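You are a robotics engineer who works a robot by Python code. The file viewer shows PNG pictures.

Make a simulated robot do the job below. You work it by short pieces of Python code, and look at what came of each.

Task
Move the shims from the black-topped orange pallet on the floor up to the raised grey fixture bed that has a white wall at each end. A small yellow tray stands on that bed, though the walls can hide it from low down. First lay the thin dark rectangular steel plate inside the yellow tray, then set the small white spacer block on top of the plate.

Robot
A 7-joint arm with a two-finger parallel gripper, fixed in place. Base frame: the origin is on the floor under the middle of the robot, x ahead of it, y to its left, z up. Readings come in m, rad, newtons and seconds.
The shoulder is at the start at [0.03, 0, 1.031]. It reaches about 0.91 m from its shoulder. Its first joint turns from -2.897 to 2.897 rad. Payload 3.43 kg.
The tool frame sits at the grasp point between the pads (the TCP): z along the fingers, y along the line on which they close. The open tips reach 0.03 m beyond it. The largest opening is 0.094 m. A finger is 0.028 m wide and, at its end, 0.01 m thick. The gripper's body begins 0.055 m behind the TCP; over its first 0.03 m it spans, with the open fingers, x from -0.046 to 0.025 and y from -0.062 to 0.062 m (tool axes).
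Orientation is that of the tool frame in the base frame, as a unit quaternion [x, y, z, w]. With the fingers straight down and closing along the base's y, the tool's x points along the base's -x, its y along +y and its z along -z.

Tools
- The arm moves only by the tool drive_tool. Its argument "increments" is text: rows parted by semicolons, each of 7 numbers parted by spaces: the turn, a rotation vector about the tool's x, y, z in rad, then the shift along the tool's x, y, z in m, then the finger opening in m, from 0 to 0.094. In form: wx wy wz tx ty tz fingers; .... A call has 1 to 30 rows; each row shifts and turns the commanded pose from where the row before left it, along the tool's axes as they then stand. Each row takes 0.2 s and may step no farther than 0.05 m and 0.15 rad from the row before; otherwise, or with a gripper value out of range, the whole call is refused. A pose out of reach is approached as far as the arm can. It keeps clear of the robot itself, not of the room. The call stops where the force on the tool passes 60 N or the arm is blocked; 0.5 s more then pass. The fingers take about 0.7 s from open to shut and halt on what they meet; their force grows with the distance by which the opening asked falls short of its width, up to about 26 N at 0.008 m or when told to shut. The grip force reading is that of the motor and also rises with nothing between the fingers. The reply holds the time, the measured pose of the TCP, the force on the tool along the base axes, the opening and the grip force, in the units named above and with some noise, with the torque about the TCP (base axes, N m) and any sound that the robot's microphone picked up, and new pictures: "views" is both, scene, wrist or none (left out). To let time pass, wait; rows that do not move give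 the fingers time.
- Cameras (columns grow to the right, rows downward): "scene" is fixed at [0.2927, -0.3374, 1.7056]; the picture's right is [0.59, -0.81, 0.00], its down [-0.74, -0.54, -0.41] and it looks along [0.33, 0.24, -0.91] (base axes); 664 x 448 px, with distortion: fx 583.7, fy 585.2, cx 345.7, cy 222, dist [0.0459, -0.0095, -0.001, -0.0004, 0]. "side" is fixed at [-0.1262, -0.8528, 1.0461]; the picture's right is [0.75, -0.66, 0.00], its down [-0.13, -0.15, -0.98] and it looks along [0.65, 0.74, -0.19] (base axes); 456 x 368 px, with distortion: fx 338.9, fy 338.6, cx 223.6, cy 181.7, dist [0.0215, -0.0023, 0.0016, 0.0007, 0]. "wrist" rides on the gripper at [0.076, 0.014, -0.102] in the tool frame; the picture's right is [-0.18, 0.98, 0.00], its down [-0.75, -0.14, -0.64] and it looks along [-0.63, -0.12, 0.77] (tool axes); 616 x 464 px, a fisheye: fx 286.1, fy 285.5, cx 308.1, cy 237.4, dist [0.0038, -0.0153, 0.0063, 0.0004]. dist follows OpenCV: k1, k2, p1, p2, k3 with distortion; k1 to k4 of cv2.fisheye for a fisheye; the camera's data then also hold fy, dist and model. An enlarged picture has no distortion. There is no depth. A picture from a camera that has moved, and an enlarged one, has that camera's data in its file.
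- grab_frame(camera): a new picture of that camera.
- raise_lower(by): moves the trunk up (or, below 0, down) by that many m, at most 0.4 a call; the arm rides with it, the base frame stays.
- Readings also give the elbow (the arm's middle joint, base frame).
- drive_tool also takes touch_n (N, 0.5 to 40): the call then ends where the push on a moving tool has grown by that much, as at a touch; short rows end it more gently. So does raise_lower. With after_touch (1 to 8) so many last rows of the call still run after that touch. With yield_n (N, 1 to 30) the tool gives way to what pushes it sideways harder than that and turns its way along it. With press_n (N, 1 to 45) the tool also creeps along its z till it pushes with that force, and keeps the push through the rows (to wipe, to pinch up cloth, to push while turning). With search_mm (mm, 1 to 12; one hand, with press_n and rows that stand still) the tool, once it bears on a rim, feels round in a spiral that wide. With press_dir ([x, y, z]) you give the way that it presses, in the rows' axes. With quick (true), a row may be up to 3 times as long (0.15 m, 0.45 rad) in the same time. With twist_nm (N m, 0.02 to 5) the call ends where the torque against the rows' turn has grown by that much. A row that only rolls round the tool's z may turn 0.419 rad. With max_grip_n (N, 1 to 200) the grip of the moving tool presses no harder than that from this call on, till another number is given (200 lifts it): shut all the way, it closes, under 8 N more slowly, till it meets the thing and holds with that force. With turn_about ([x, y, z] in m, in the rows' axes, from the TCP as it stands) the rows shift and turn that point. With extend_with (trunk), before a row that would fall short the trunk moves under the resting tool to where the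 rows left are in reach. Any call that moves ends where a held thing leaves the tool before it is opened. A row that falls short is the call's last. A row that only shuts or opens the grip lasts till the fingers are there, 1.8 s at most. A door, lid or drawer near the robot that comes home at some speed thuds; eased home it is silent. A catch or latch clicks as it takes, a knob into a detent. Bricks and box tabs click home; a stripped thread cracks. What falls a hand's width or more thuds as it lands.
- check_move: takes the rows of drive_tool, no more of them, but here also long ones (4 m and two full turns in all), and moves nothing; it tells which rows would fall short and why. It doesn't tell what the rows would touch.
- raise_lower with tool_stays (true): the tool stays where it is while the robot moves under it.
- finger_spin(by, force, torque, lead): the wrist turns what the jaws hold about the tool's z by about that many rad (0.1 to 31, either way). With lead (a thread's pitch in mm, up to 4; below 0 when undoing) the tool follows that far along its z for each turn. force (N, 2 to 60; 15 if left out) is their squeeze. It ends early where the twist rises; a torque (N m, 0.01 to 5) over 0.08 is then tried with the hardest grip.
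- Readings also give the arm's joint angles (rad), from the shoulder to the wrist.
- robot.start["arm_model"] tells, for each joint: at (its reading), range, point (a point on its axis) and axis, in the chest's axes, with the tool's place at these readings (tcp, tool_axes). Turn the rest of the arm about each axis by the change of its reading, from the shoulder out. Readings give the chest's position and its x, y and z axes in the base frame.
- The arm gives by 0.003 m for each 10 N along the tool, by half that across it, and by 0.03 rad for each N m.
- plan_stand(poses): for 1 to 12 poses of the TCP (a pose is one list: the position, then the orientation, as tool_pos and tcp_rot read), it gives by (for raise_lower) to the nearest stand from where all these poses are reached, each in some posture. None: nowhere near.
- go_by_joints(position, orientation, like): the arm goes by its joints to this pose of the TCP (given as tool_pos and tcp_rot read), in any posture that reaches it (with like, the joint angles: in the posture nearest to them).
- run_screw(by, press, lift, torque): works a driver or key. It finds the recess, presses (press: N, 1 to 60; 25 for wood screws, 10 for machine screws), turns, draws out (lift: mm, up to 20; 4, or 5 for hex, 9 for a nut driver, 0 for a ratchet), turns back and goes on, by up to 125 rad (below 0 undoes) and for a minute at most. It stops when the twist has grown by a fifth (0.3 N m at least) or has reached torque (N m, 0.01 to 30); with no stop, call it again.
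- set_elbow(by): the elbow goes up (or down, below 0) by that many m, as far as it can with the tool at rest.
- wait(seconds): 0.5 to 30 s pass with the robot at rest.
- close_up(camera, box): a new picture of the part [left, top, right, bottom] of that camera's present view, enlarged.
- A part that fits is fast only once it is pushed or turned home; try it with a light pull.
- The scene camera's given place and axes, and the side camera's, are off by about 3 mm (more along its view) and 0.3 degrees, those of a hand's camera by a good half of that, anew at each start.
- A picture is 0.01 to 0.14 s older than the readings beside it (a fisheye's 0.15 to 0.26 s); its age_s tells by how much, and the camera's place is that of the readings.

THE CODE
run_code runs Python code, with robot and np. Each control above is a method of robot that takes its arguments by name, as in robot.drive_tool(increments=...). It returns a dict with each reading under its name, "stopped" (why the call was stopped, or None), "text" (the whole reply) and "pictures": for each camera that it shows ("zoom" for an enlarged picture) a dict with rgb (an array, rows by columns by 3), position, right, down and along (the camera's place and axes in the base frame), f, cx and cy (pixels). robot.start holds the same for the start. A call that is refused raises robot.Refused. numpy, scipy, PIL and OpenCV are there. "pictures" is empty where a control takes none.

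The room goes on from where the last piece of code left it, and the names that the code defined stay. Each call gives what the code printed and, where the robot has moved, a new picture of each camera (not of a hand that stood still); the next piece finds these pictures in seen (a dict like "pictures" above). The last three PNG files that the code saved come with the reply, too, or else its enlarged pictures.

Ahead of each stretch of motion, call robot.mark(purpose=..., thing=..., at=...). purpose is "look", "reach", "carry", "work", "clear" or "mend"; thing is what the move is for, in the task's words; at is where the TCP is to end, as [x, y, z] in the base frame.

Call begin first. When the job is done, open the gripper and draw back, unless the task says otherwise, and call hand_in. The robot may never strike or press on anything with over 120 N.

Request:
begin()

```text
The code runs in /workdir/runs/start0.
clock: 0.0
tool_pos: [0.4908, 0.1534, 1.1766]
tcp_rot: [0.001, 1.0, 0.0, 0.0]
wrist_force: [-0.2, 0.4, 0.7]
ft_torque: [0.0, 0.03, -0.02]
finger_gap: 0.0938
grip_force: 0.1
joint angles: [-0.3, 0.312, 0.028, 1.319, -0.009, 1.51, 0.328]
elbow: [0.1686, 0.0449, 1.3641]
trunk travel left (down, up): [-0.04, 0.55]
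chest position: [0.0003, 0.0, 1.0292]
chest axes: [[1.0, -0.0004, -0.0002], [0.0004, 1.0, -0.0001], [0.0002, 0.0001, 1.0]]
at 0 s; pictures: scene, wrist, side
```

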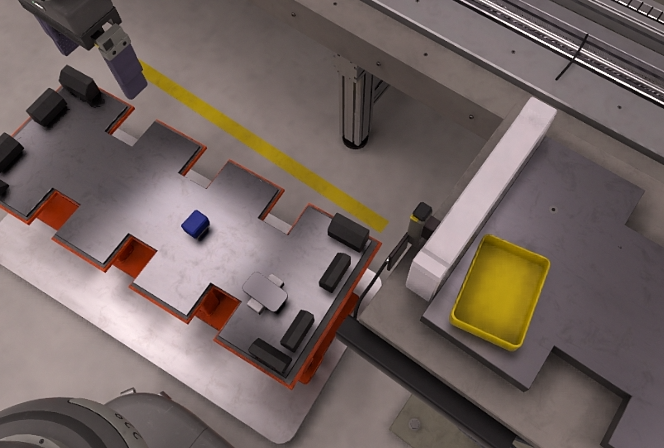

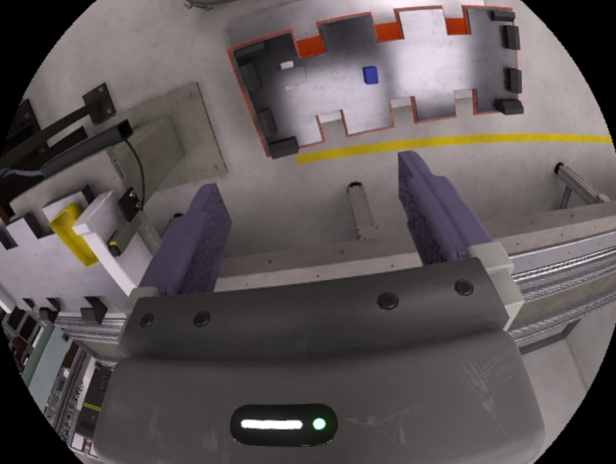

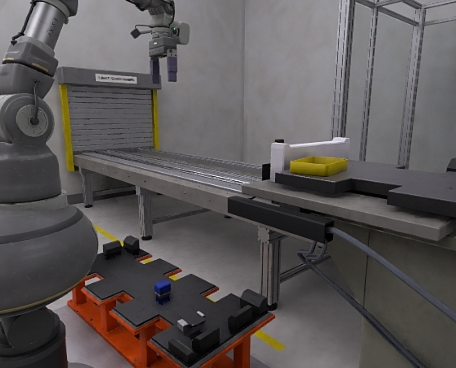

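```python
print(robot.start.keys())
print(robot.start['arm_model'])
from PIL import Image
def zoom(cam, box, name):
    r = robot.close_up(camera=cam, box=box)
    p = r['pictures']['zoom']
    Image.fromarray(p['rgb']).save(name)
    print({k:v for k,v in p.items() if k!='rgb'}, p['rgb'].shape)
    return p
z1 = zoom('scene',[170,190,330,330],'z1.png')
z2 = zoom('side',[135,260,235,345],'z2.png')
z3 = zoom('wrist',[260,35,400,125],'z3.png')
```

```text
dict_keys(['stopped', 'text', 'clock', 'tool_pos', 'tcp_rot', 'wrist_force', 'ft_torque', 'finger_gap', 'grip_force', 'joint angles', 'elbow', 'trunk travel left (down, up)', 'chest position', 'chest axes', 'pictures', 'arm_model'])
{'at': [-0.30089, 0.31241, 0.02827, 1.31999, -0.00873, 1.50936, 0.32865], 'range': [[-2.86234, 2.86234], [-1.46608, 2.05949], [-2.56563, 2.56563], [0.03491, 2.56563], [-2.86234, 2.86234], [-2.00713, 2.00713], [-3.00197, 3.00197]], 'point': [[0.0298, -0.0001, -0.1654], [0.0298, -0.0001, 0.0002], [0.0618, 0.0099, 0.1042], [0.1703, 0.0447, 0.3351], [0.2742, 0.0797, 0.366], [0.4901, 0.1532, 0.352], [0.4901, 0.1532, 0.282]], 'axis': [[0.0002, 0.0001, -1.0], [-0.2964, 0.9551, 0.0], [0.2933, 0.091, 0.9517], [-0.3219, 0.9467, 0.0087], [0.9448, 0.3218, -0.0611], [-0.3224, 0.9466, 0.0], [0.0002, 0.0001, -1.0]], 'slides': [False, False, False, False, False, False, False], 'tcp': [0.4901, 0.1532, 0.147], 'tool_axes': [[-1.0, 0.0004, -0.0002], [0.0004, 1.0, 0.0001], [0.0002, 0.0001, -1.0]]}
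{'position': array([ 0.2927, -0.3374,  1.7056]), 'right': array([ 0.5859, -0.8104,  0.    ]), 'down': array([-0.7402, -0.5352, -0.4071]), 'along': array([ 0.3299,  0.2386, -0.9134]), 'f': 1870.0, 'cx': 637.2, 'cy': 102.0, 'age_s': 0.092} (447, 664, 3)
{'position': array([-0.1262, -0.8528,  1.0461]), 'right': array([ 0.7523, -0.6589,  0.    ]), 'down': array([-0.1279, -0.146 , -0.981 ]), 'along': array([ 0.6463,  0.738 , -0.1941]), 'f': 1498.9, 'cx': 398.2, 'cy': -345.3, 'age_s': 0.066} (373, 456, 3)
{'position': array([0.4137, 0.1679, 1.279 ]), 'right': array([1.852e-01, 9.827e-01, 8.000e-04]), 'down': array([ 0.7534, -0.1425,  0.6418]), 'along': array([ 0.6309, -0.1182, -0.7668]), 'f': 1003.2, 'cx': 206.7, 'cy': 968.2, 'age_s': 0.217} (616, 616, 3)
at 0 s; pictures: z1.png, z2.png, z3.png
```

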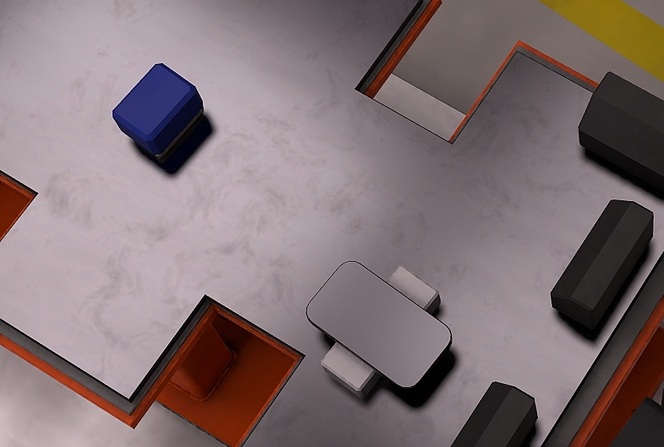

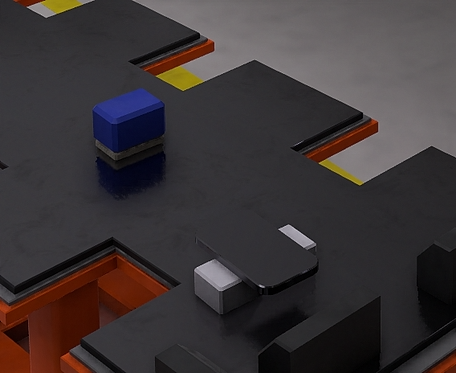

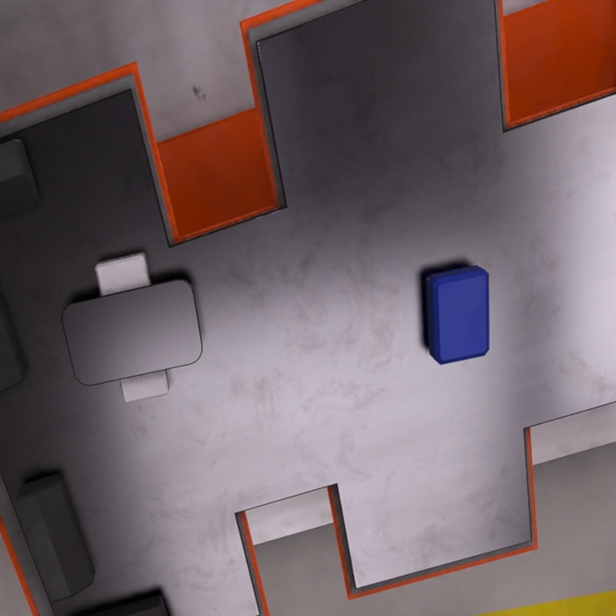

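```python
zs = zoom('scene',[225,255,305,325],'z1.png')
zd = zoom('side',[168,298,214,338],'z2.png')
zw = zoom('wrist',[268,52,316,100],'z3.png')
```

```text
{'position': array([ 0.2927, -0.3374,  1.7056]), 'right': array([ 0.5859, -0.8104,  0.    ]), 'down': array([-0.7402, -0.5352, -0.4071]), 'along': array([ 0.3299,  0.2386, -0.9134]), 'f': 3740.0, 'cx': 847.7, 'cy': -210.6, 'age_s': 0.092} (447, 664, 3)
{'position': array([-0.1262, -0.8528,  1.0461]), 'right': array([ 0.7523, -0.6589,  0.    ]), 'down': array([-0.1279, -0.146 , -0.981 ]), 'along': array([ 0.6463,  0.738 , -0.1941]), 'f': 3191.7, 'cx': 533.9, 'cy': -1091.6, 'age_s': 0.066} (373, 456, 3)
{'position': array([0.4137, 0.1679, 1.279 ]), 'right': array([1.852e-01, 9.827e-01, 8.000e-04]), 'down': array([ 0.7534, -0.1425,  0.6418]), 'along': array([ 0.6309, -0.1182, -0.7668]), 'f': 2298.0, 'cx': 460.5, 'cy': 1788.3, 'age_s': 0.217} (616, 616, 3)
at 0 s; pictures: z1.png, z2.png, z3.png
```

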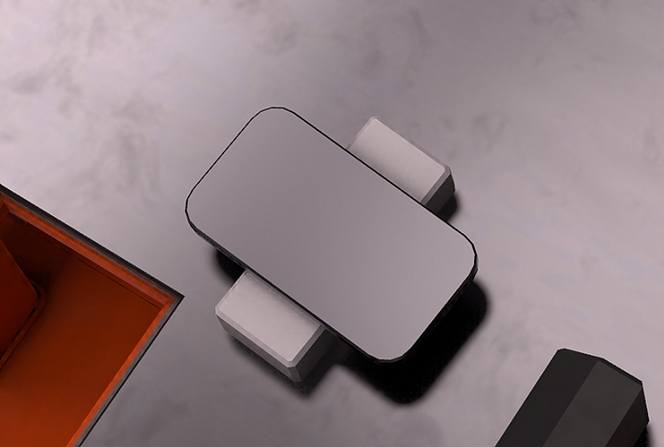

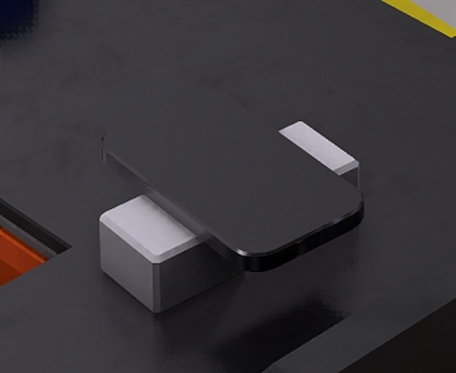

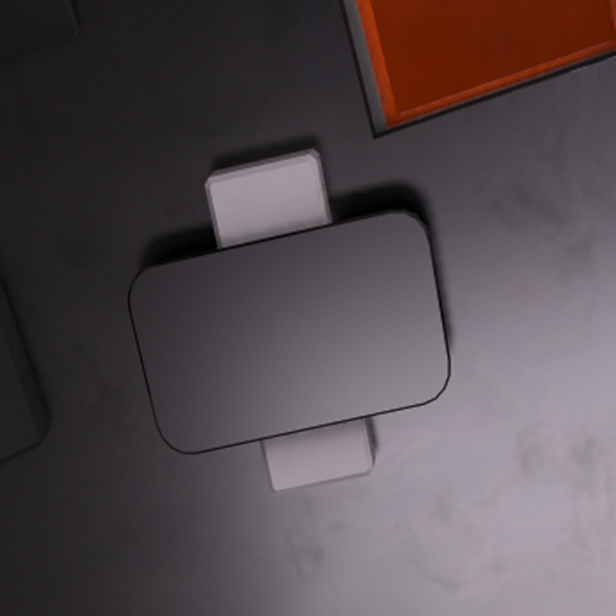

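```python
ts = zoom('scene',[400,210,600,370],'t1.png')
td = zoom('side',[260,125,370,200],'t2.png')
tw = zoom('wrist',[20,170,150,300],'t3.png')
```

```text
{'position': array([ 0.2927, -0.3374,  1.7056]), 'right': array([ 0.5859, -0.8104,  0.    ]), 'down': array([-0.7402, -0.5352, -0.4071]), 'along': array([ 0.3299,  0.2386, -0.9134]), 'f': 1638.8, 'cx': -98.3, 'cy': 33.4, 'age_s': 0.092} (447, 664, 3)
{'position': array([-0.1262, -0.8528,  1.0461]), 'right': array([ 0.7523, -0.6589,  0.    ]), 'down': array([-0.1279, -0.146 , -0.981 ]), 'along': array([ 0.6463,  0.738 , -0.1941]), 'f': 1413.6, 'cx': -151.9, 'cy': 266.4, 'age_s': 0.066} (373, 456, 3)
{'position': array([0.4137, 0.1679, 1.279 ]), 'right': array([1.852e-01, 9.827e-01, 8.000e-04]), 'down': array([ 0.7534, -0.1425,  0.6418]), 'along': array([ 0.6309, -0.1182, -0.7668]), 'f': 592.0, 'cx': 981.0, 'cy': 316.5, 'age_s': 0.217} (616, 616, 3)
at 0 s; pictures: t1.png, t2.png, t3.png
```

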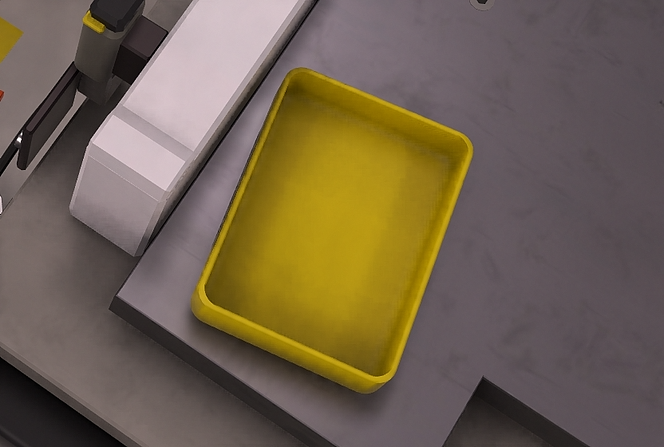

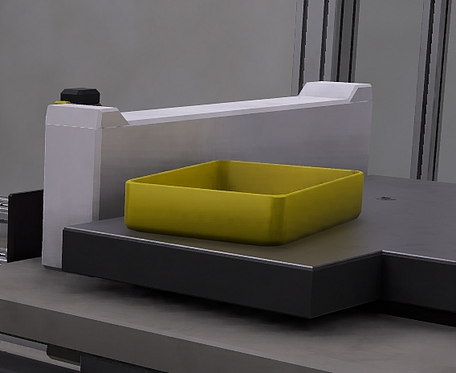

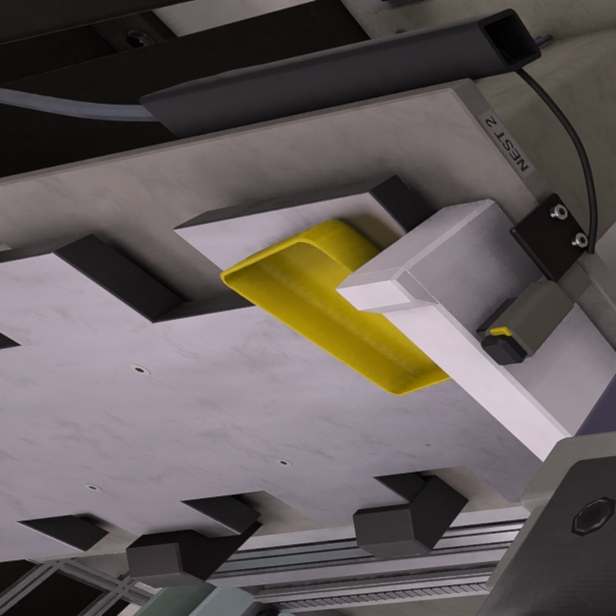

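```python
def ray(p,u,v):
    d = p['along'] + p['right']*(u-p['cx'])/p['f'] + p['down']*(v-p['cy'])/p['f']
    return np.array(p['position']), d/np.linalg.norm(d)
def tri(*obs):
    A=np.zeros((3,3)); b=np.zeros(3); rs=[]
    for p,u,v in obs:
        o,d=ray(p,u,v); M=np.eye(3)-np.outer(d,d); A+=M; b+=M@o; rs.append((o,M))
    x=np.linalg.solve(A,b)
    return x, [round(float(np.linalg.norm(M@(x-o))),4) for o,M in rs]
def onz(p,u,v,z):
    o,d=ray(p,u,v); return o+d*(z-o[2])/d[2]
def proj(p,X):
    q=np.array(X)-p['position']; z=q@p['along']
    return np.array([p['cx']+p['f']*(q@p['right'])/z, p['cy']+p['f']*(q@p['down'])/z])
np.set_printoptions(precision=4,suppress=True)
print('block near -y top', tri((zs,293,366),(zd,156,259),(zw,207,182)))
print('block near +y top', tri((zs,217,311),(zd,100,218),(zw,318,152)))
print('block far +y top', tri((zs,374,117),(zd,301,122),(zw,373,469)))
print('block far -y top', tri((zs,449,168),(zd,358,162),(zw,274,491)))
print('block near -y bottom', tri((zs,299,383),(zd,157,313)))
print('notch corner', tri((zs,184,296),(zd,72,247),(zw,375,137)))
print('tray near -y', tri((ts,388,382),(td,280,196),(tw,221,274)))
print('tray near +y', tri((ts,199,299),(td,126,181),(tw,310,234)))
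print('tray far -y', tri((ts,472,140),(td,363,172),(tw,398,394)))
print('tray far +y', tri((ts,294,69),(td,218,160)))
print('bed corner', tri((ts,116,295),(td,64,228),(tw,370,190)))
```

```text
block near -y top (array([0.4808, 0.0624, 0.3057]), [0.0046, 0.0035, 0.0038])
block near +y top (array([0.4806, 0.1013, 0.3033]), [0.005, 0.0042, 0.0047])
block far +y top (array([0.5779, 0.1005, 0.305 ]), [0.0047, 0.004, 0.0041])
block far -y top (array([0.5783, 0.0629, 0.3051]), [0.0041, 0.0037, 0.0036])
block near -y bottom (array([0.4772, 0.0557, 0.2907]), [0.002, 0.002])
notch corner (array([0.4808, 0.1217, 0.281 ]), [0.0044, 0.0035, 0.0036])
tray near -y (array([ 0.5616, -0.4269,  0.9296]), [0.0004, 0.0036, 0.0036])
tray near +y (array([ 0.5446, -0.3332,  0.9294]), [0.0012, 0.0045, 0.0039])
tray far -y (array([ 0.6952, -0.4019,  0.9294]), [0.0013, 0.0033, 0.0026])
tray far +y (array([ 0.6739, -0.3106,  0.9329]), [0.0011, 0.0011])
bed corner (array([ 0.5317, -0.2983,  0.8994]), [0.0013, 0.0031, 0.0025])
at 0 s; pictures: none, as the robot has not moved
```

```python
from scipy.spatial.transform import Rotation as R
for nm,p,pts,z in [('plate scene',zs,[(295,114),(462,234),(474,272),(408,352),(368,357),(195,230),(189,195),(254,116)],0.312),
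                 ('plate wrist',zw,[(157,265),(392,210),(429,237),(450,370),(425,404),(196,453),(160,430),(129,298)],0.312),
                 ('block scene',zs,[(293,366),(217,311),(374,117),(449,168)],0.304),
                 ('tray scene',ts,[(309,69),(461,131),(473,152),(396,370),(374,383),(208,308),(197,286),(286,77)],0.93)]:
    print(nm); print(np.array([onz(p,u,v,z) for u,v in pts]))
print('wall', tri((ts,167,190),(td,101,112),(tw,337,290)), tri((ts,89,144),(td,48,107),(tw,404,270)))
def Rdown(yaw):
    return R.from_euler('z',yaw)*R.from_quat([0,1,0,0])
poses=[[0.53,0.08,0.335]+list(Rdown(np.pi/2).as_quat()),[0.53,0.08,0.312]+list(Rdown(0).as_quat()),[0.62,-0.37,0.93]+list(Rdown(0.18).as_quat()),[0.62,-0.37,1.08]+list(Rdown(0.18).as_quat())]
for ps in [poses[:1],poses[1:2],poses[2:],poses]:
    print(robot.plan_stand(poses=[[float(x) for x in p] for p in ps])['text'])
```

```text
plate scene
[[0.5557 0.1208 0.312 ]
 [0.5557 0.0372 0.312 ]
 [0.5464 0.024  0.312 ]
 [0.5067 0.0249 0.312 ]
 [0.4962 0.036  0.312 ]
 [0.4963 0.1221 0.312 ]
 [0.5058 0.1331 0.312 ]
 [0.5457 0.1333 0.312 ]]
plate wrist
[[0.5005 0.0434 0.312 ]
 [0.5001 0.1282 0.312 ]
 [0.5102 0.1393 0.312 ]
 [0.551  0.139  0.312 ]
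 [0.5597 0.128  0.312 ]
 [0.5595 0.0419 0.312 ]
 [0.5498 0.0308 0.312 ]
 [0.5082 0.031  0.312 ]]
block scene
[[0.4778 0.0593 0.304 ]
 [0.4774 0.0969 0.304 ]
 [0.5746 0.0973 0.304 ]
 [0.5754 0.0602 0.304 ]]
tray scene
[[ 0.6791 -0.3159  0.93  ]
 [ 0.6945 -0.3952  0.93  ]
 [ 0.688  -0.4054  0.93  ]
 [ 0.5685 -0.4275  0.93  ]
 [ 0.557  -0.422   0.93  ]
 [ 0.5419 -0.3394  0.93  ]
 [ 0.5481 -0.3294  0.93  ]
 [ 0.6683 -0.3086  0.93  ]]
wall (array([ 0.5683, -0.2946,  0.9685]), [0.0017, 0.0024, 0.0012]) (array([ 0.5674, -0.2501,  0.965 ]), [0.0017, 0.0064, 0.0058])
by: None
by: None
by: None
by: None
at 0 s; pictures: scene, wrist, side
```

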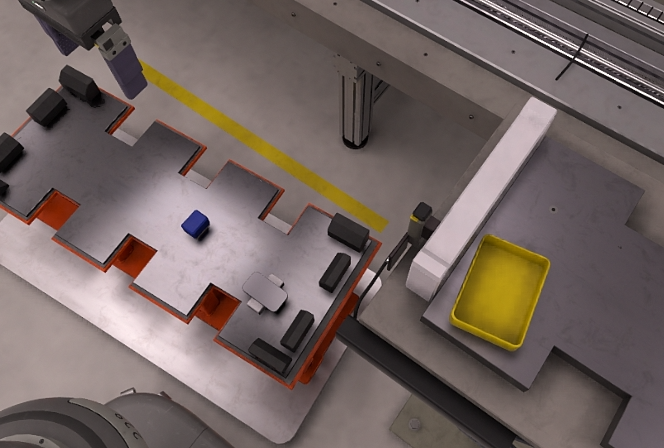

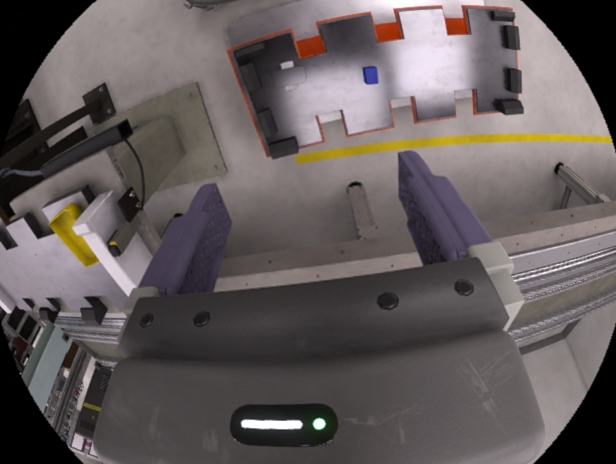

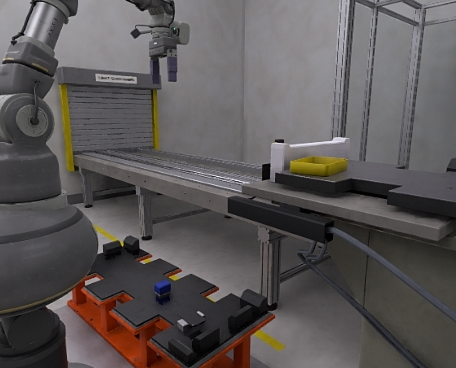

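```python
AM=robot.start['arm_model']
def fk(q, chest_z=1.0292):
    T=np.eye(4); pts=[]
    for i in range(7):
        a=np.array(AM['axis'][i]); a=a/np.linalg.norm(a); p=np.array(AM['point'][i])
        pts.append(T[:3,:3]@p+T[:3,3]+[0.0003,0,chest_z])
        Rm=R.from_rotvec(a*(q[i]-AM['at'][i])).as_matrix()
        Ti=np.eye(4); Ti[:3,:3]=Rm; Ti[:3,3]=p-Rm@p
        T=T@Ti
    pos=T[:3,:3]@np.array(AM['tcp'])+T[:3,3]+[0.0003,0,chest_z]
    Rt=T[:3,:3]@np.array(AM['tool_axes']).T
    return pos,R.from_matrix(Rt),np.array(pts)
for q4 in [0.035,0.1,0.2,0.3,0.4,0.5,0.6,0.7,0.8]:
    q=np.array(AM['at']); q[3]=q4
    p,r,pts=fk(q); print(q4,np.linalg.norm(pts[5]-pts[1]))
P0=np.array(robot.start['tool_pos']); R0=R.from_quat(robot.start['tcp_rot'])
def rows_between(seq,P,Rr):
    out=[]
    for p,r,g in seq:
        w=(Rr.inv()*r).as_rotvec(); t=Rr.inv().apply(np.array(p)-P)
        out.append(' '.join('%.5f'%x for x in list(w)+list(t)+[g]))
        P=np.array(p,float); Rr=r
    return '; '.join(out)
for p,r in [([0.53,0.083,0.335],Rdown(np.pi/2)),([0.53,0.083,0.312],Rdown(0)),([0.62,-0.37,0.935],Rdown(0.18)),([0.62,-0.37,1.03],Rdown(0.18))]:
    print(p, robot.check_move(increments=rows_between([(p,r,0.09)],P0,R0))['text'])
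```

```text
0.035 0.7012470114740932
0.1 0.7029178988752393
0.2 0.7040407527684104
0.3 0.7034066177418163
0.4 0.7010170862494256
0.5 0.696878159179011
0.6 0.6910002316426305
0.7 0.6833980684115601
0.8 0.6740907691382564
[0.53, 0.083, 0.335] would fall short: row 1 (row 1: joint 2 at its end (1 is at the shoulder); short by 0.011 m and 0.017 rad; no clear posture reaches the last pose from here; with extend_with the robot looks for a place from which the rows are in reach)
[0.53, 0.083, 0.312] would fall short: row 1 (row 1: joint 2 at its end (1 is at the shoulder); short by 0.033 m and 0.0 rad; no clear posture reaches the last pose from here; with extend_with the robot looks for a place from which the rows are in reach)
[0.62, -0.37, 0.935] every row is in reach
[0.62, -0.37, 1.03] would fall short: row 1 (row 1: the arm is stretched; short by 0.038 m and 0.017 rad; the last pose is in reach with the trunk moved by 0.1 m; with extend_with the robot looks for a place from which the rows are in reach)
at 0 s; pictures: scene, wrist, side
```

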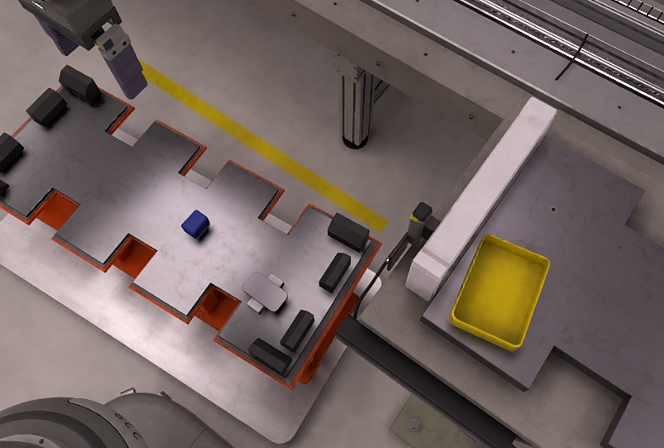

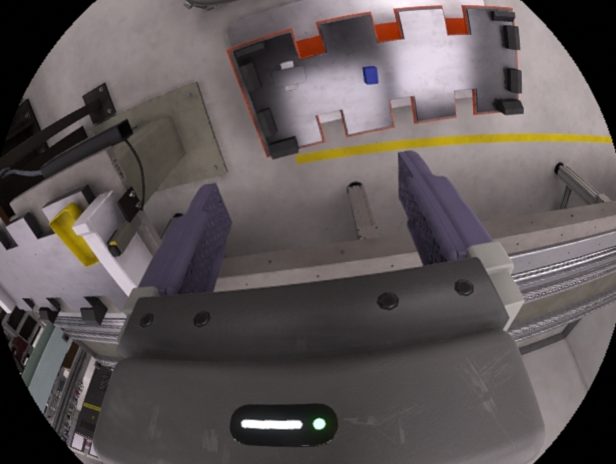

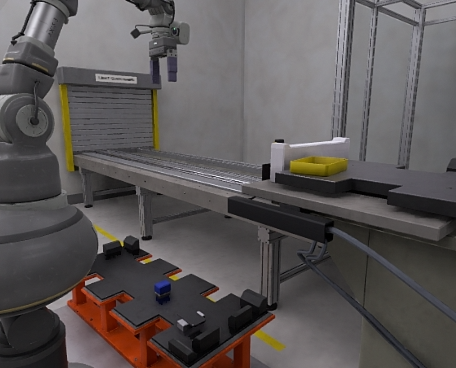

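```python
fs = zoom('scene',[20,0,170,110],'f1.png')
fd = zoom('side',[135,15,200,90],'f2.png')
fw = zoom('wrist',[130,130,520,330],'f3.png')
```

```text
{'position': array([ 0.2927, -0.3374,  1.7056]), 'right': array([ 0.5859, -0.8104,  0.    ]), 'down': array([-0.7402, -0.5352, -0.4071]), 'along': array([ 0.3299,  0.2386, -0.9134]), 'f': 2392.6, 'cx': 1345.4, 'cy': 897.1, 'age_s': 0.092} (447, 664, 3)
{'position': array([-0.1262, -0.8528,  1.0461]), 'right': array([ 0.7523, -0.6589,  0.    ]), 'down': array([-0.1279, -0.146 , -0.981 ]), 'along': array([ 0.6463,  0.738 , -0.1941]), 'f': 1689.5, 'cx': 507.0, 'cy': 829.5, 'age_s': 0.066} (373, 456, 3)
{'position': array([0.4137, 0.1679, 1.279 ]), 'right': array([0.1852, 0.9827, 0.0008]), 'down': array([ 0.7534, -0.1425,  0.6418]), 'along': array([ 0.6309, -0.1182, -0.7668]), 'f': 353.3, 'cx': 269.5, 'cy': 321.3, 'age_s': 0.217} (616, 616, 3)
at 0 s; pictures: f1.png, f2.png, f3.png
```

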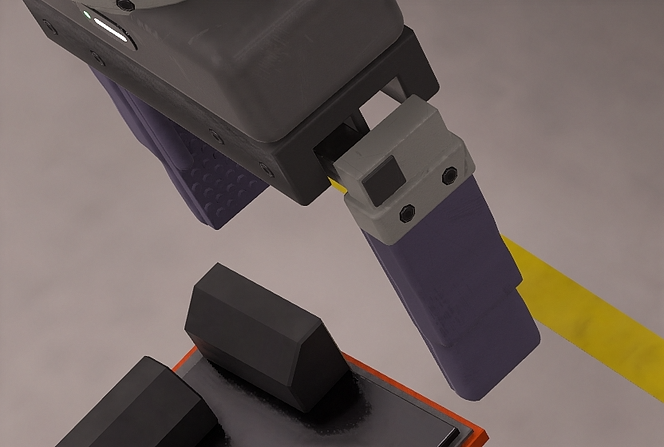

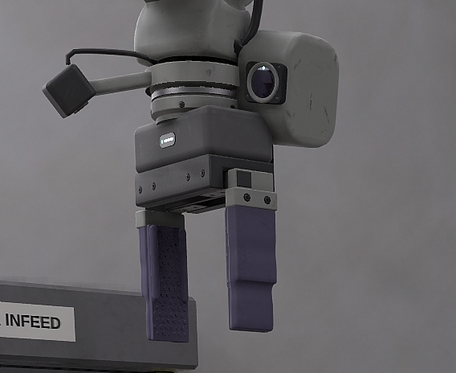

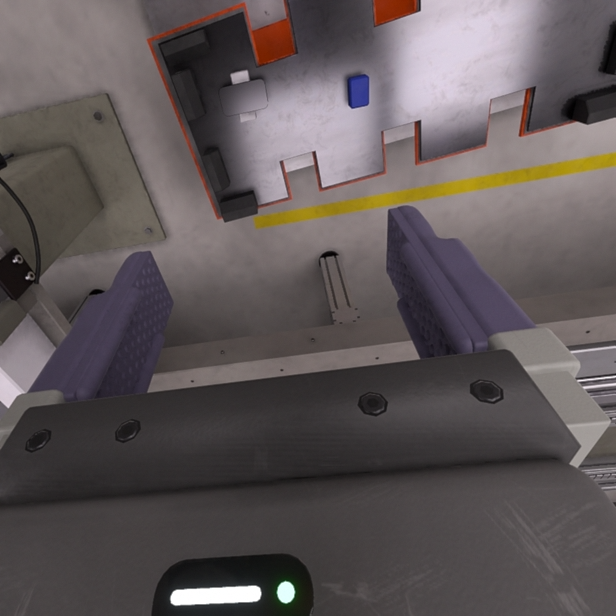

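```python
import cv2
S0=robot.start['pictures']
print({k:{kk:vv for kk,vv in v.items() if kk!='rgb'} for k,v in S0.items()})
sc,sd=S0['scene'],S0['side']
print('duct end', tri((sc,345,320),(sd,231,197),(tw,512,10)))
print('table corner', tri((sc,360,318),(sd,243,185),(tw,462,82)))
print('sensor top', tri((ts,115,8),(td,80,90),(tw,503,348)))
from scipy.spatial.transform import Slerp
from scipy.interpolate import CubicSpline, PchipInterpolator
def profile(n, ramp=0.25):
    t=(np.arange(n)+0.5)/n
    v=np.minimum(1,np.minimum(t,1-t)/ramp); v=np.sin(v*np.pi/2)
    return np.cumsum(v)/v.sum()
def line(Pa,Ra,ga,Pb,Rb,gb,n,ramp=0.25):
    s=profile(n,ramp); sl=Slerp([0,1],R.concatenate([Ra,Rb]))
    return [(np.array(Pa)+(np.array(Pb)-Pa)*k, sl(min(k,1)), ga+(gb-ga)*k) for k in s]
def steps(seq,P,Rr):
    m=0;a=0
    for p,r,g in seq:
        m=max(m,np.linalg.norm(p-P)); a=max(a,(Rr.inv()*r).magnitude()); P=p;Rr=r
    return m,a
seq=line(P0,R0,0.094,[0.529,0.083,0.44],Rdown(np.pi/2),0.094,20)
print(steps(seq,P0,R0))
print(robot.check_move(increments=rows_between(seq,P0,R0))['text'])
```

```text
{'scene': {'position': array([ 0.2927, -0.3374,  1.7056]), 'right': array([ 0.5859, -0.8104,  0.    ]), 'down': array([-0.7402, -0.5352, -0.4071]), 'along': array([ 0.3299,  0.2386, -0.9134]), 'f': 583.7, 'cx': 345.7, 'cy': 222.0, 'fy': 585.2, 'dist': array([ 0.0459, -0.0095, -0.001 , -0.0004,  0.    ]), 'model': 'radial', 'age_s': 0.092}, 'wrist': {'position': array([0.4137, 0.1679, 1.279 ]), 'right': array([0.1852, 0.9827, 0.0008]), 'down': array([ 0.7534, -0.1425,  0.6418]), 'along': array([ 0.6309, -0.1182, -0.7668]), 'f': 286.1, 'cx': 308.1, 'cy': 237.4, 'fy': 285.5, 'dist': array([ 0.0038, -0.0153,  0.0063,  0.0004]), 'model': 'fisheye', 'age_s': 0.217}, 'side': {'position': array([-0.1262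, -0.8528,  1.0461]), 'right': array([ 0.7523, -0.6589,  0.    ]), 'down': array([-0.1279, -0.146 , -0.981 ]), 'along': array([ 0.6463,  0.738 , -0.1941]), 'f': 338.9, 'cx': 223.6, 'cy': 181.7, 'fy': 338.6, 'dist': array([ 0.0215, -0.0023,  0.0016,  0.0007,  0.    ]), 'model': 'radial', 'age_s': 0.066}}
duct end (array([ 0.4688, -0.1941,  0.8192]), [0.0121, 0.011, 0.0207])
table corner (array([ 0.4873, -0.2222,  0.8576]), [0.0029, 0.0078, 0.0074])
sensor top (array([ 0.6333, -0.2225,  0.9725]), [0.0028, 0.0051, 0.0039])
(np.float64(0.045200186392694984), 0.09594636659175712)
every row is in reach
at 0 s; pictures: scene, wrist, side
```

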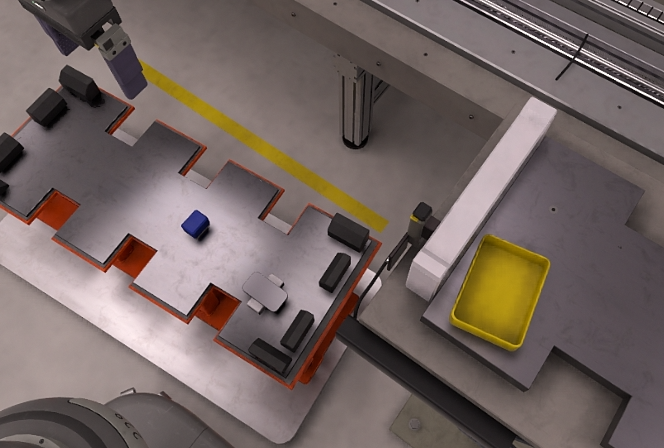

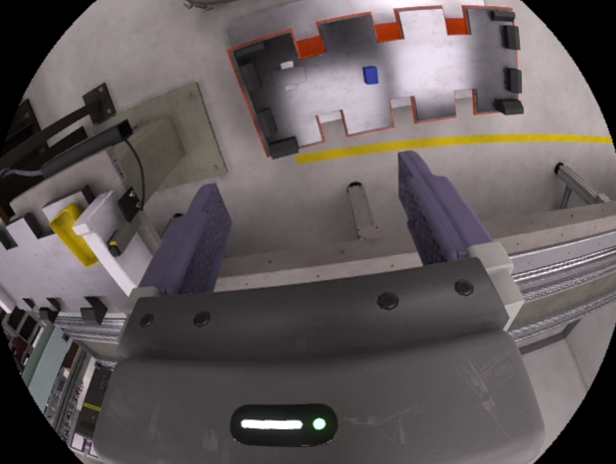

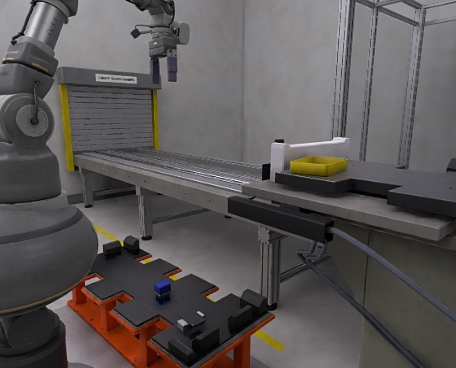

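```python
robot.mark(purpose='reach', thing='thin dark steel plate', at=[0.529,0.083,0.336])
seq=line(P0,R0,0.094,[0.529,0.083,0.47],Rdown(np.pi/2),0.076,21)
r=robot.drive_tool(increments=rows_between(seq,P0,R0), views='wrist')
print(r['text']); rA=r
if r['stopped'] is None:
    r=robot.raise_lower(by=-0.04); print(r['text'])
last=r
```

```text
clock: 4.8
tool_pos: [0.5284, 0.0834, 0.4708]
tcp_rot: [0.708, -0.706, -0.001, 0.001]
wrist_force: [1.2, -0.3, 0.1]
ft_torque: [0.03, -0.01, -0.02]
finger_gap: 0.0758
grip_force: 0.0
joint angles: [-0.04, 1.611, 0.187, 1.216, -0.548, 0.365, -1.025]
elbow: [0.3919, 0.021, 0.9782]
joints allow a turn about the tool's z of: [5.061, -2.269]
trunk travel left (down, up): [-0.04, 0.55]
chest position: [0.0004, -0.0002, 1.0292]
chest axes: [[1.0, 0.0, -0.0003], [0.0, 1.0, 0.0001], [0.0003, -0.0001, 1.0]]
clock: 6.0
tool_pos: [0.5291, 0.083, 0.4312]
tcp_rot: [0.708, -0.706, -0.001, 0.0]
wrist_force: [0.5, -0.1, -1.5]
ft_torque: [0.01, -0.04, -0.03]
finger_gap: 0.0758
grip_force: 0.0
joint angles: [-0.044, 1.611, 0.18, 1.216, -0.532, 0.363, -1.035]
elbow: [0.3924, 0.0221, 0.9382]
trunk travel left (down, up): [0.0, 0.59]
chest position: [-0.0002, 0.0002, 0.9905]
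chest axes: [[1.0, 0.0, -0.0003], [0.0, 1.0, 0.0], [0.0003, 0.0, 1.0]]
at 6 s; pictures: scene, wrist, side
```

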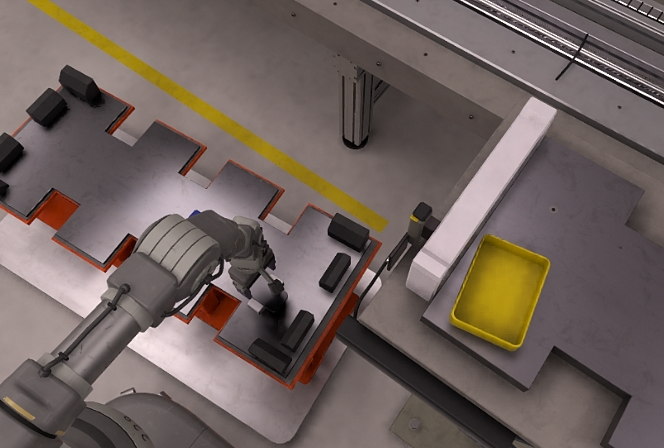

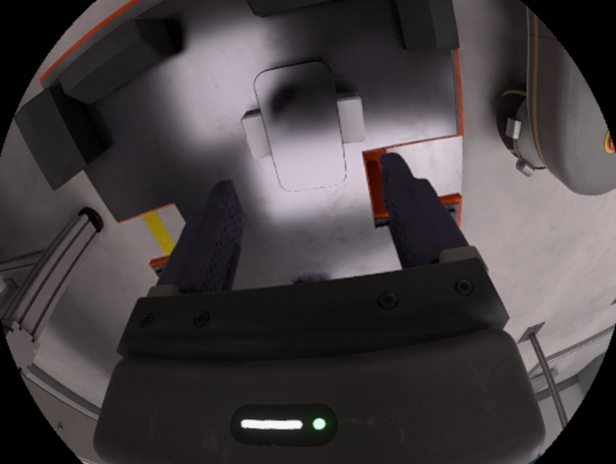

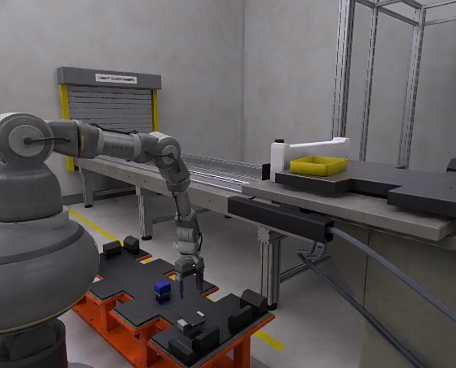

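```python
w1 = zoom('wrist',[225,45,385,205],'w1.png')
d1 = zoom('side',[160,265,225,340],'w2.png')
w1f = zoom('wrist',[190,130,440,260],'w3.png')
S1=dict(seen)
```

```text
{'position': array([0.5146, 0.0075, 0.5335]), 'right': array([-0.9835,  0.181 ,  0.0008]), 'down': array([0.1395, 0.7553, 0.6403]), 'along': array([ 0.1153,  0.6299, -0.7681]), 'f': 860.6, 'cx': 320.1, 'cy': 714.0, 'age_s': 0.209} (616, 616, 3)
{'position': array([-0.1262, -0.8528,  1.0461]), 'right': array([ 0.7523, -0.6589,  0.    ]), 'down': array([-0.1279, -0.146 , -0.981 ]), 'along': array([ 0.6463,  0.738 , -0.1941]), 'f': 1698.8, 'cx': 383.4, 'cy': -416.6, 'age_s': 0.091} (373, 456, 3)
{'position': array([0.5146, 0.0075, 0.5335]), 'right': array([-0.9835,  0.181 ,  0.0008]), 'down': array([0.1395, 0.7553, 0.6403]), 'along': array([ 0.1153,  0.6299, -0.7681]), 'f': 624.4, 'cx': 288.2, 'cy': 414.8, 'age_s': 0.209} (616, 616, 3)
at 6 s; pictures: w1.png, w2.png, w3.png
```

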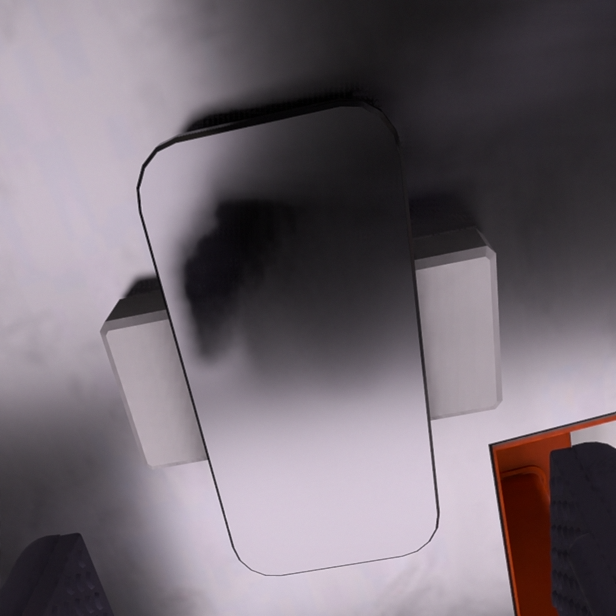

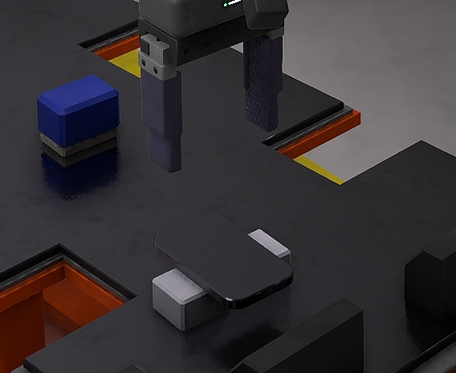

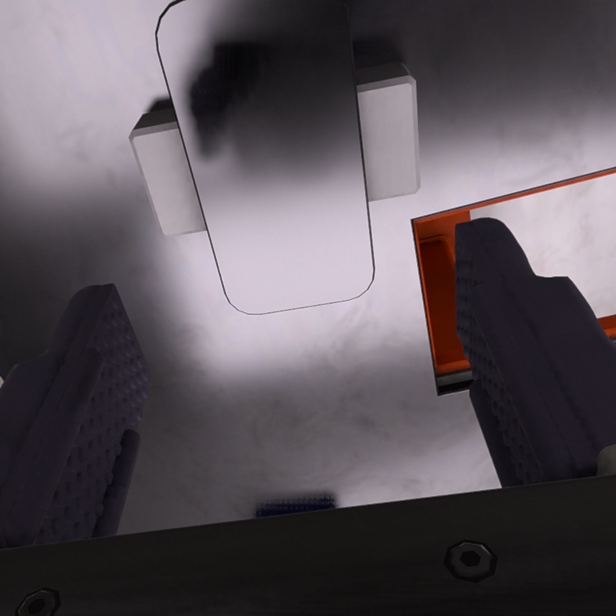

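```python
for z in [0.308,0.311,0.314]:
    pl=np.array([onz(w1,u,v,z) for u,v in [(139,208),(231,544),(180,141),(343,104),(401,160),(439,512),(283,575),(400,556)]])
    print(z); print(pl[:,:2].T)
    print('w',pl[:2,0].mean()-pl[4:6,0].mean(),'l',pl[6:,1].mean()-pl[2:4,1].mean(),'c',(pl[:2,0].mean()+pl[4:6,0].mean())/2,(pl[6:,1].mean()+pl[2:4,1].mean())/2)
    bl=np.array([onz(w1,u,v,z-0.006) for u,v in [(107,332),(150,465),(497,403),(489,257)]]); print(bl[:,:2].T)
print('notch',tri((w1,490,445),(zd,72,247)),tri((w1,490,445),(zw,375,137)))
print('blk',tri((w1,489,257),(zd,156,253)),tri((w1,489,257),(zw,211,186)),tri((w1,107,332),(zd,354,160)))
# finger tips in tool frame
Pn=np.array(last['tool_pos'])
for u,v in [(113,285),(150,372),(456,224),(457,330)]:
    print(onz(w1f,u,v,Pn[2]-0.029)-Pn)
for u,v in [(150,252),(173,301),(388,210),(387,270)]:
    print(onz(fw,u,v,P0[2]-0.029)-P0)
for dx in [-0.038,-0.048,0.038,0.048]:
    print(dx,[proj(d1,Pn+[dx,dy,-0.03]) for dy in (-0.014,0.014)])
```

```text
0.308
[[0.5619 0.5624 0.5491 0.5128 0.5018 0.5015 0.5496 0.5142]
 [0.0366 0.1239 0.0259 0.0258 0.0382 0.1248 0.1369 0.1369]]
w 0.060496233786419995 l 0.11100448434048256 c 0.5319044724916062 0.08137676939252173
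[[0.5799 0.58   0.4828 0.4829]
 [0.0624 0.0987 0.0988 0.0627]]
0.311
[[0.5613 0.5617 0.5486 0.5128 0.502  0.5017 0.5491 0.5142]
 [0.0362 0.1224 0.0257 0.0256 0.0378 0.1232 0.1352 0.1351]]
w 0.05969140584247645 l 0.10952770627830317 c 0.5316742577799662 0.08039392988840835
[[0.5791 0.5791 0.4832 0.4833]
 [0.0617 0.0975 0.0976 0.062 ]]
0.314
[[0.5607 0.5611 0.5481 0.5128 0.5021 0.5019 0.5486 0.5142]
 [0.0358 0.1208 0.0254 0.0253 0.0374 0.1217 0.1335 0.1334]]
w 0.05888657789853313 l 0.10805092821612379 c 0.5314440430683263 0.07941109038429496
[[0.5782 0.5783 0.4836 0.4837]
 [0.061  0.0963 0.0964 0.0613]]
notch (array([0.4828, 0.1185, 0.284 ]), [0.0004, 0.0004]) (array([0.4814, 0.1248, 0.2694]), [0.0002, 0.0002])
blk (array([0.4838, 0.061 , 0.3102]), [0.0003, 0.0003]) (array([0.4824, 0.0655, 0.2925]), [0.0009, 0.0009]) (array([0.5779, 0.0604, 0.3099]), [0.0003, 0.0003])
[ 0.0383 -0.014  -0.029 ]
[ 0.0378  0.0115 -0.029 ]
[-0.0406 -0.0145 -0.029 ]
[-0.0405  0.013  -0.029 ]
[-0.0152 -0.0477 -0.029 ]
[ 0.0107 -0.0474 -0.029 ]
[-0.0153  0.0493 -0.029 ]
[ 0.012   0.0495 -0.029 ]
-0.038 [array([181.7326, 174.5425]), array([159.5512, 158.9028])]
-0.048 [array([169.9765, 179.5454]), array([147.8767, 163.7379])]
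0.038 [array([267.118 , 138.2061]), array([244.4069, 123.7585])]
0.048 [array([277.8573, 133.6359]), array([255.0875, 119.335 ])]
at 6 s; pictures: none, as the robot has not moved
```

```python
def cur(r):
    return np.array(r['tool_pos']), R.from_quat(r['tcp_rot'])
Pc=np.array([0.529,0.083,0.431]); Rc=Rdown(np.pi/2)
Pt=np.array([0.5323,0.081,0.350])
seq=line(Pc,Rc,0.076,Pt,Rc,0.076,7,0.4)
inc=rows_between(seq,Pc,Rc)
t=robot.check_move(increments=inc)['text']; print(t)
if 'every row' in t:
    r=robot.drive_tool(increments=inc); print(r['text']); last=r; Pc=Pt
    w2 = zoom('wrist',[180,80,440,300],'w1.png')
    d2 = zoom('side',[165,290,220,340],'w2.png')
```

```text
every row is in reach
clock: 7.7
tool_pos: [0.5324, 0.0798, 0.3492]
tcp_rot: [0.708, -0.706, -0.002, 0.001]
wrist_force: [0.5, -0.1, -0.8]
ft_torque: [0.01, -0.01, -0.06]
finger_gap: 0.0758
grip_force: 0.1
joint angles: [-0.035, 1.89, 0.243, 0.838, -0.532, 0.466, -1.133]
elbow: [0.3654, 0.0191, 0.8408]
joints allow a turn about the tool's z of: [4.887, -2.094]
trunk travel left (down, up): [0.0, 0.59]
chest position: [-0.0002, 0.0002, 0.9906]
chest axes: [[1.0, 0.0, -0.0003], [0.0, 1.0, 0.0], [0.0003, 0.0, 1.0]]
{'position': array([0.5185, 0.0063, 0.4522]), 'right': array([-0.9836,  0.1805,  0.0042]), 'down': array([0.1411, 0.7545, 0.641 ]), 'along': array([ 0.1125,  0.631 , -0.7675]), 'f': 557.4, 'cx': 302.5, 'cy': 428.1, 'age_s': 0.216} (616, 616, 3)
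{'position': array([-0.1262, -0.8528,  1.0461]), 'right': array([ 0.7523, -0.6589,  0.    ]), 'down': array([-0.1279, -0.146 , -0.981 ]), 'along': array([ 0.6463,  0.738 , -0.1941]), 'f': 2552.3, 'cx': 461.3, 'cy': -813.0, 'age_s': 0.099} (373, 456, 3)
at 8 s; pictures: scene, wrist, side, w1.png, w2.png
```

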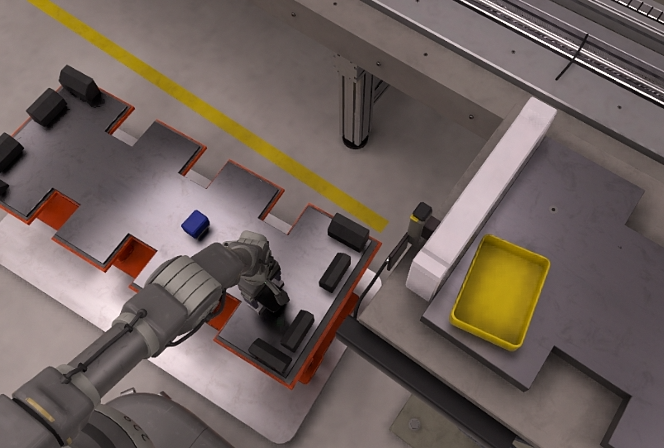

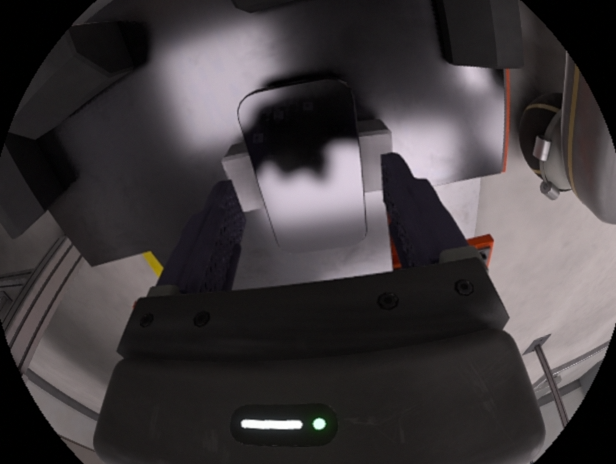

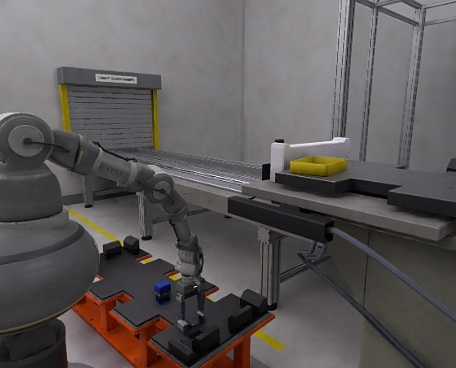

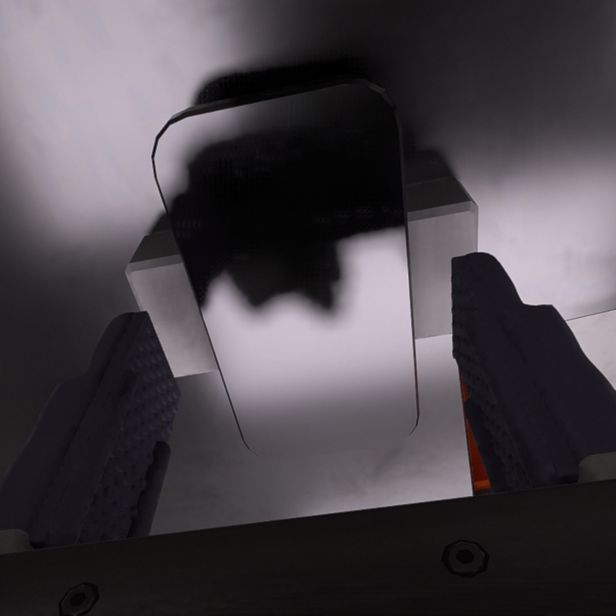

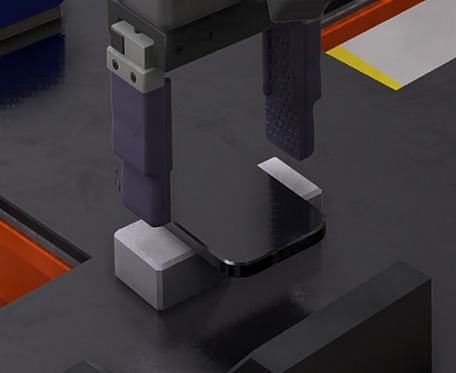

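```python
for z in [0.309,0.311,0.313]:
    pl=np.array([onz(w2,u,v,z) for u,v in [(155,175),(243,440),(195,114),(345,83),(399,130),(418,415)]])
    print(z); print(pl[:,:2].T)
    print('w',pl[:2,0].mean()-pl[4:6,0].mean(),'c',(pl[:2,0].mean()+pl[4:6,0].mean())/2)
print(tri((w1,489,257),(w2,470,210)),tri((w1,107,332),(w2,131,272)))
```

```text
0.309
[[0.5602 0.5604 0.5467 0.5124 0.5013 0.5012]
 [0.0388 0.1255 0.028  0.0282 0.0397 0.1255]]
w 0.05905715681312451 c 0.5307626103188212
0.311
[[0.5596 0.5598 0.5463 0.5125 0.5015 0.5014]
 [0.0384 0.1238 0.0277 0.0278 0.0392 0.1238]]
w 0.058232336187242884 c 0.5305913448115751
0.313
[[0.5591 0.5592 0.5459 0.5125 0.5018 0.5016]
 [0.0379 0.1222 0.0274 0.0275 0.0388 0.1222]]
w 0.057407515561361144 c 0.5304200793043289
(array([0.4839, 0.062 , 0.3061]), [0.0005, 0.0005]) (array([0.5787, 0.063 , 0.3026]), [0.0012, 0.0012])
at 8 s; pictures: none, as the robot has not moved
```

```python
seq=[]
zs_=[0.347,0.343,0.340,0.338,0.3365,0.3355,0.3345,0.3335,0.3325,0.3315,0.3305,0.3295,0.3285]
for i,z in enumerate(zs_):
    k=min(1,(i+1)/3)
    seq.append((np.array([0.5323-0.0003*k,0.081+0.002*k,z]),Rc,0.076-0.006*min(1,(i+1)/2)))
r=robot.drive_tool(increments=rows_between(seq,Pc,Rc), touch_n=2.5); print(r['text']); last=r
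w3 = zoom('wrist',[180,80,440,300],'w1.png')
d3 = zoom('side',[165,290,220,340],'w2.png')
```

```text
clock: 10.3
tool_pos: [0.534, 0.0836, 0.3348]
tcp_rot: [0.708, -0.706, -0.001, 0.0]
wrist_force: [-0.2, 0.4, 1.5]
ft_torque: [-0.02, -0.01, -0.01]
finger_gap: 0.0697
grip_force: 0.1
joint angles: [-0.044, 1.962, 0.264, 0.726, -0.527, 0.501, -1.162]
elbow: [0.3517, 0.0217, 0.8178]
joints allow a turn about the tool's z of: [4.887, -2.094]
trunk travel left (down, up): [0.0, 0.59]
chest position: [-0.0003, 0.0002, 0.9906]
chest axes: [[1.0, 0.0, -0.0002], [0.0, 1.0, 0.0], [0.0002, 0.0, 1.0]]
stopped in row 11: the force on the tool changed by as much as was asked; the commanded pose now lies on the row's line, as far along as the tool got
{'position': array([0.5197, 0.0061, 0.4361]), 'right': array([-0.9834,  0.1816,  0.0002]), 'down': array([0.1393, 0.7536, 0.6425]), 'along': array([ 0.1165,  0.6318, -0.7664]), 'f': 557.4, 'cx': 302.5, 'cy': 428.1, 'age_s': 0.203} (616, 616, 3)
{'position': array([-0.1262, -0.8528,  1.0461]), 'right': array([ 0.7523, -0.6589,  0.    ]), 'down': array([-0.1279, -0.146 , -0.981 ]), 'along': array([ 0.6463,  0.738 , -0.1941]), 'f': 2552.3, 'cx': 461.3, 'cy': -813.0, 'age_s': 0.119} (373, 456, 3)
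at 10 s; pictures: scene, wrist, side, w1.png, w2.png
```

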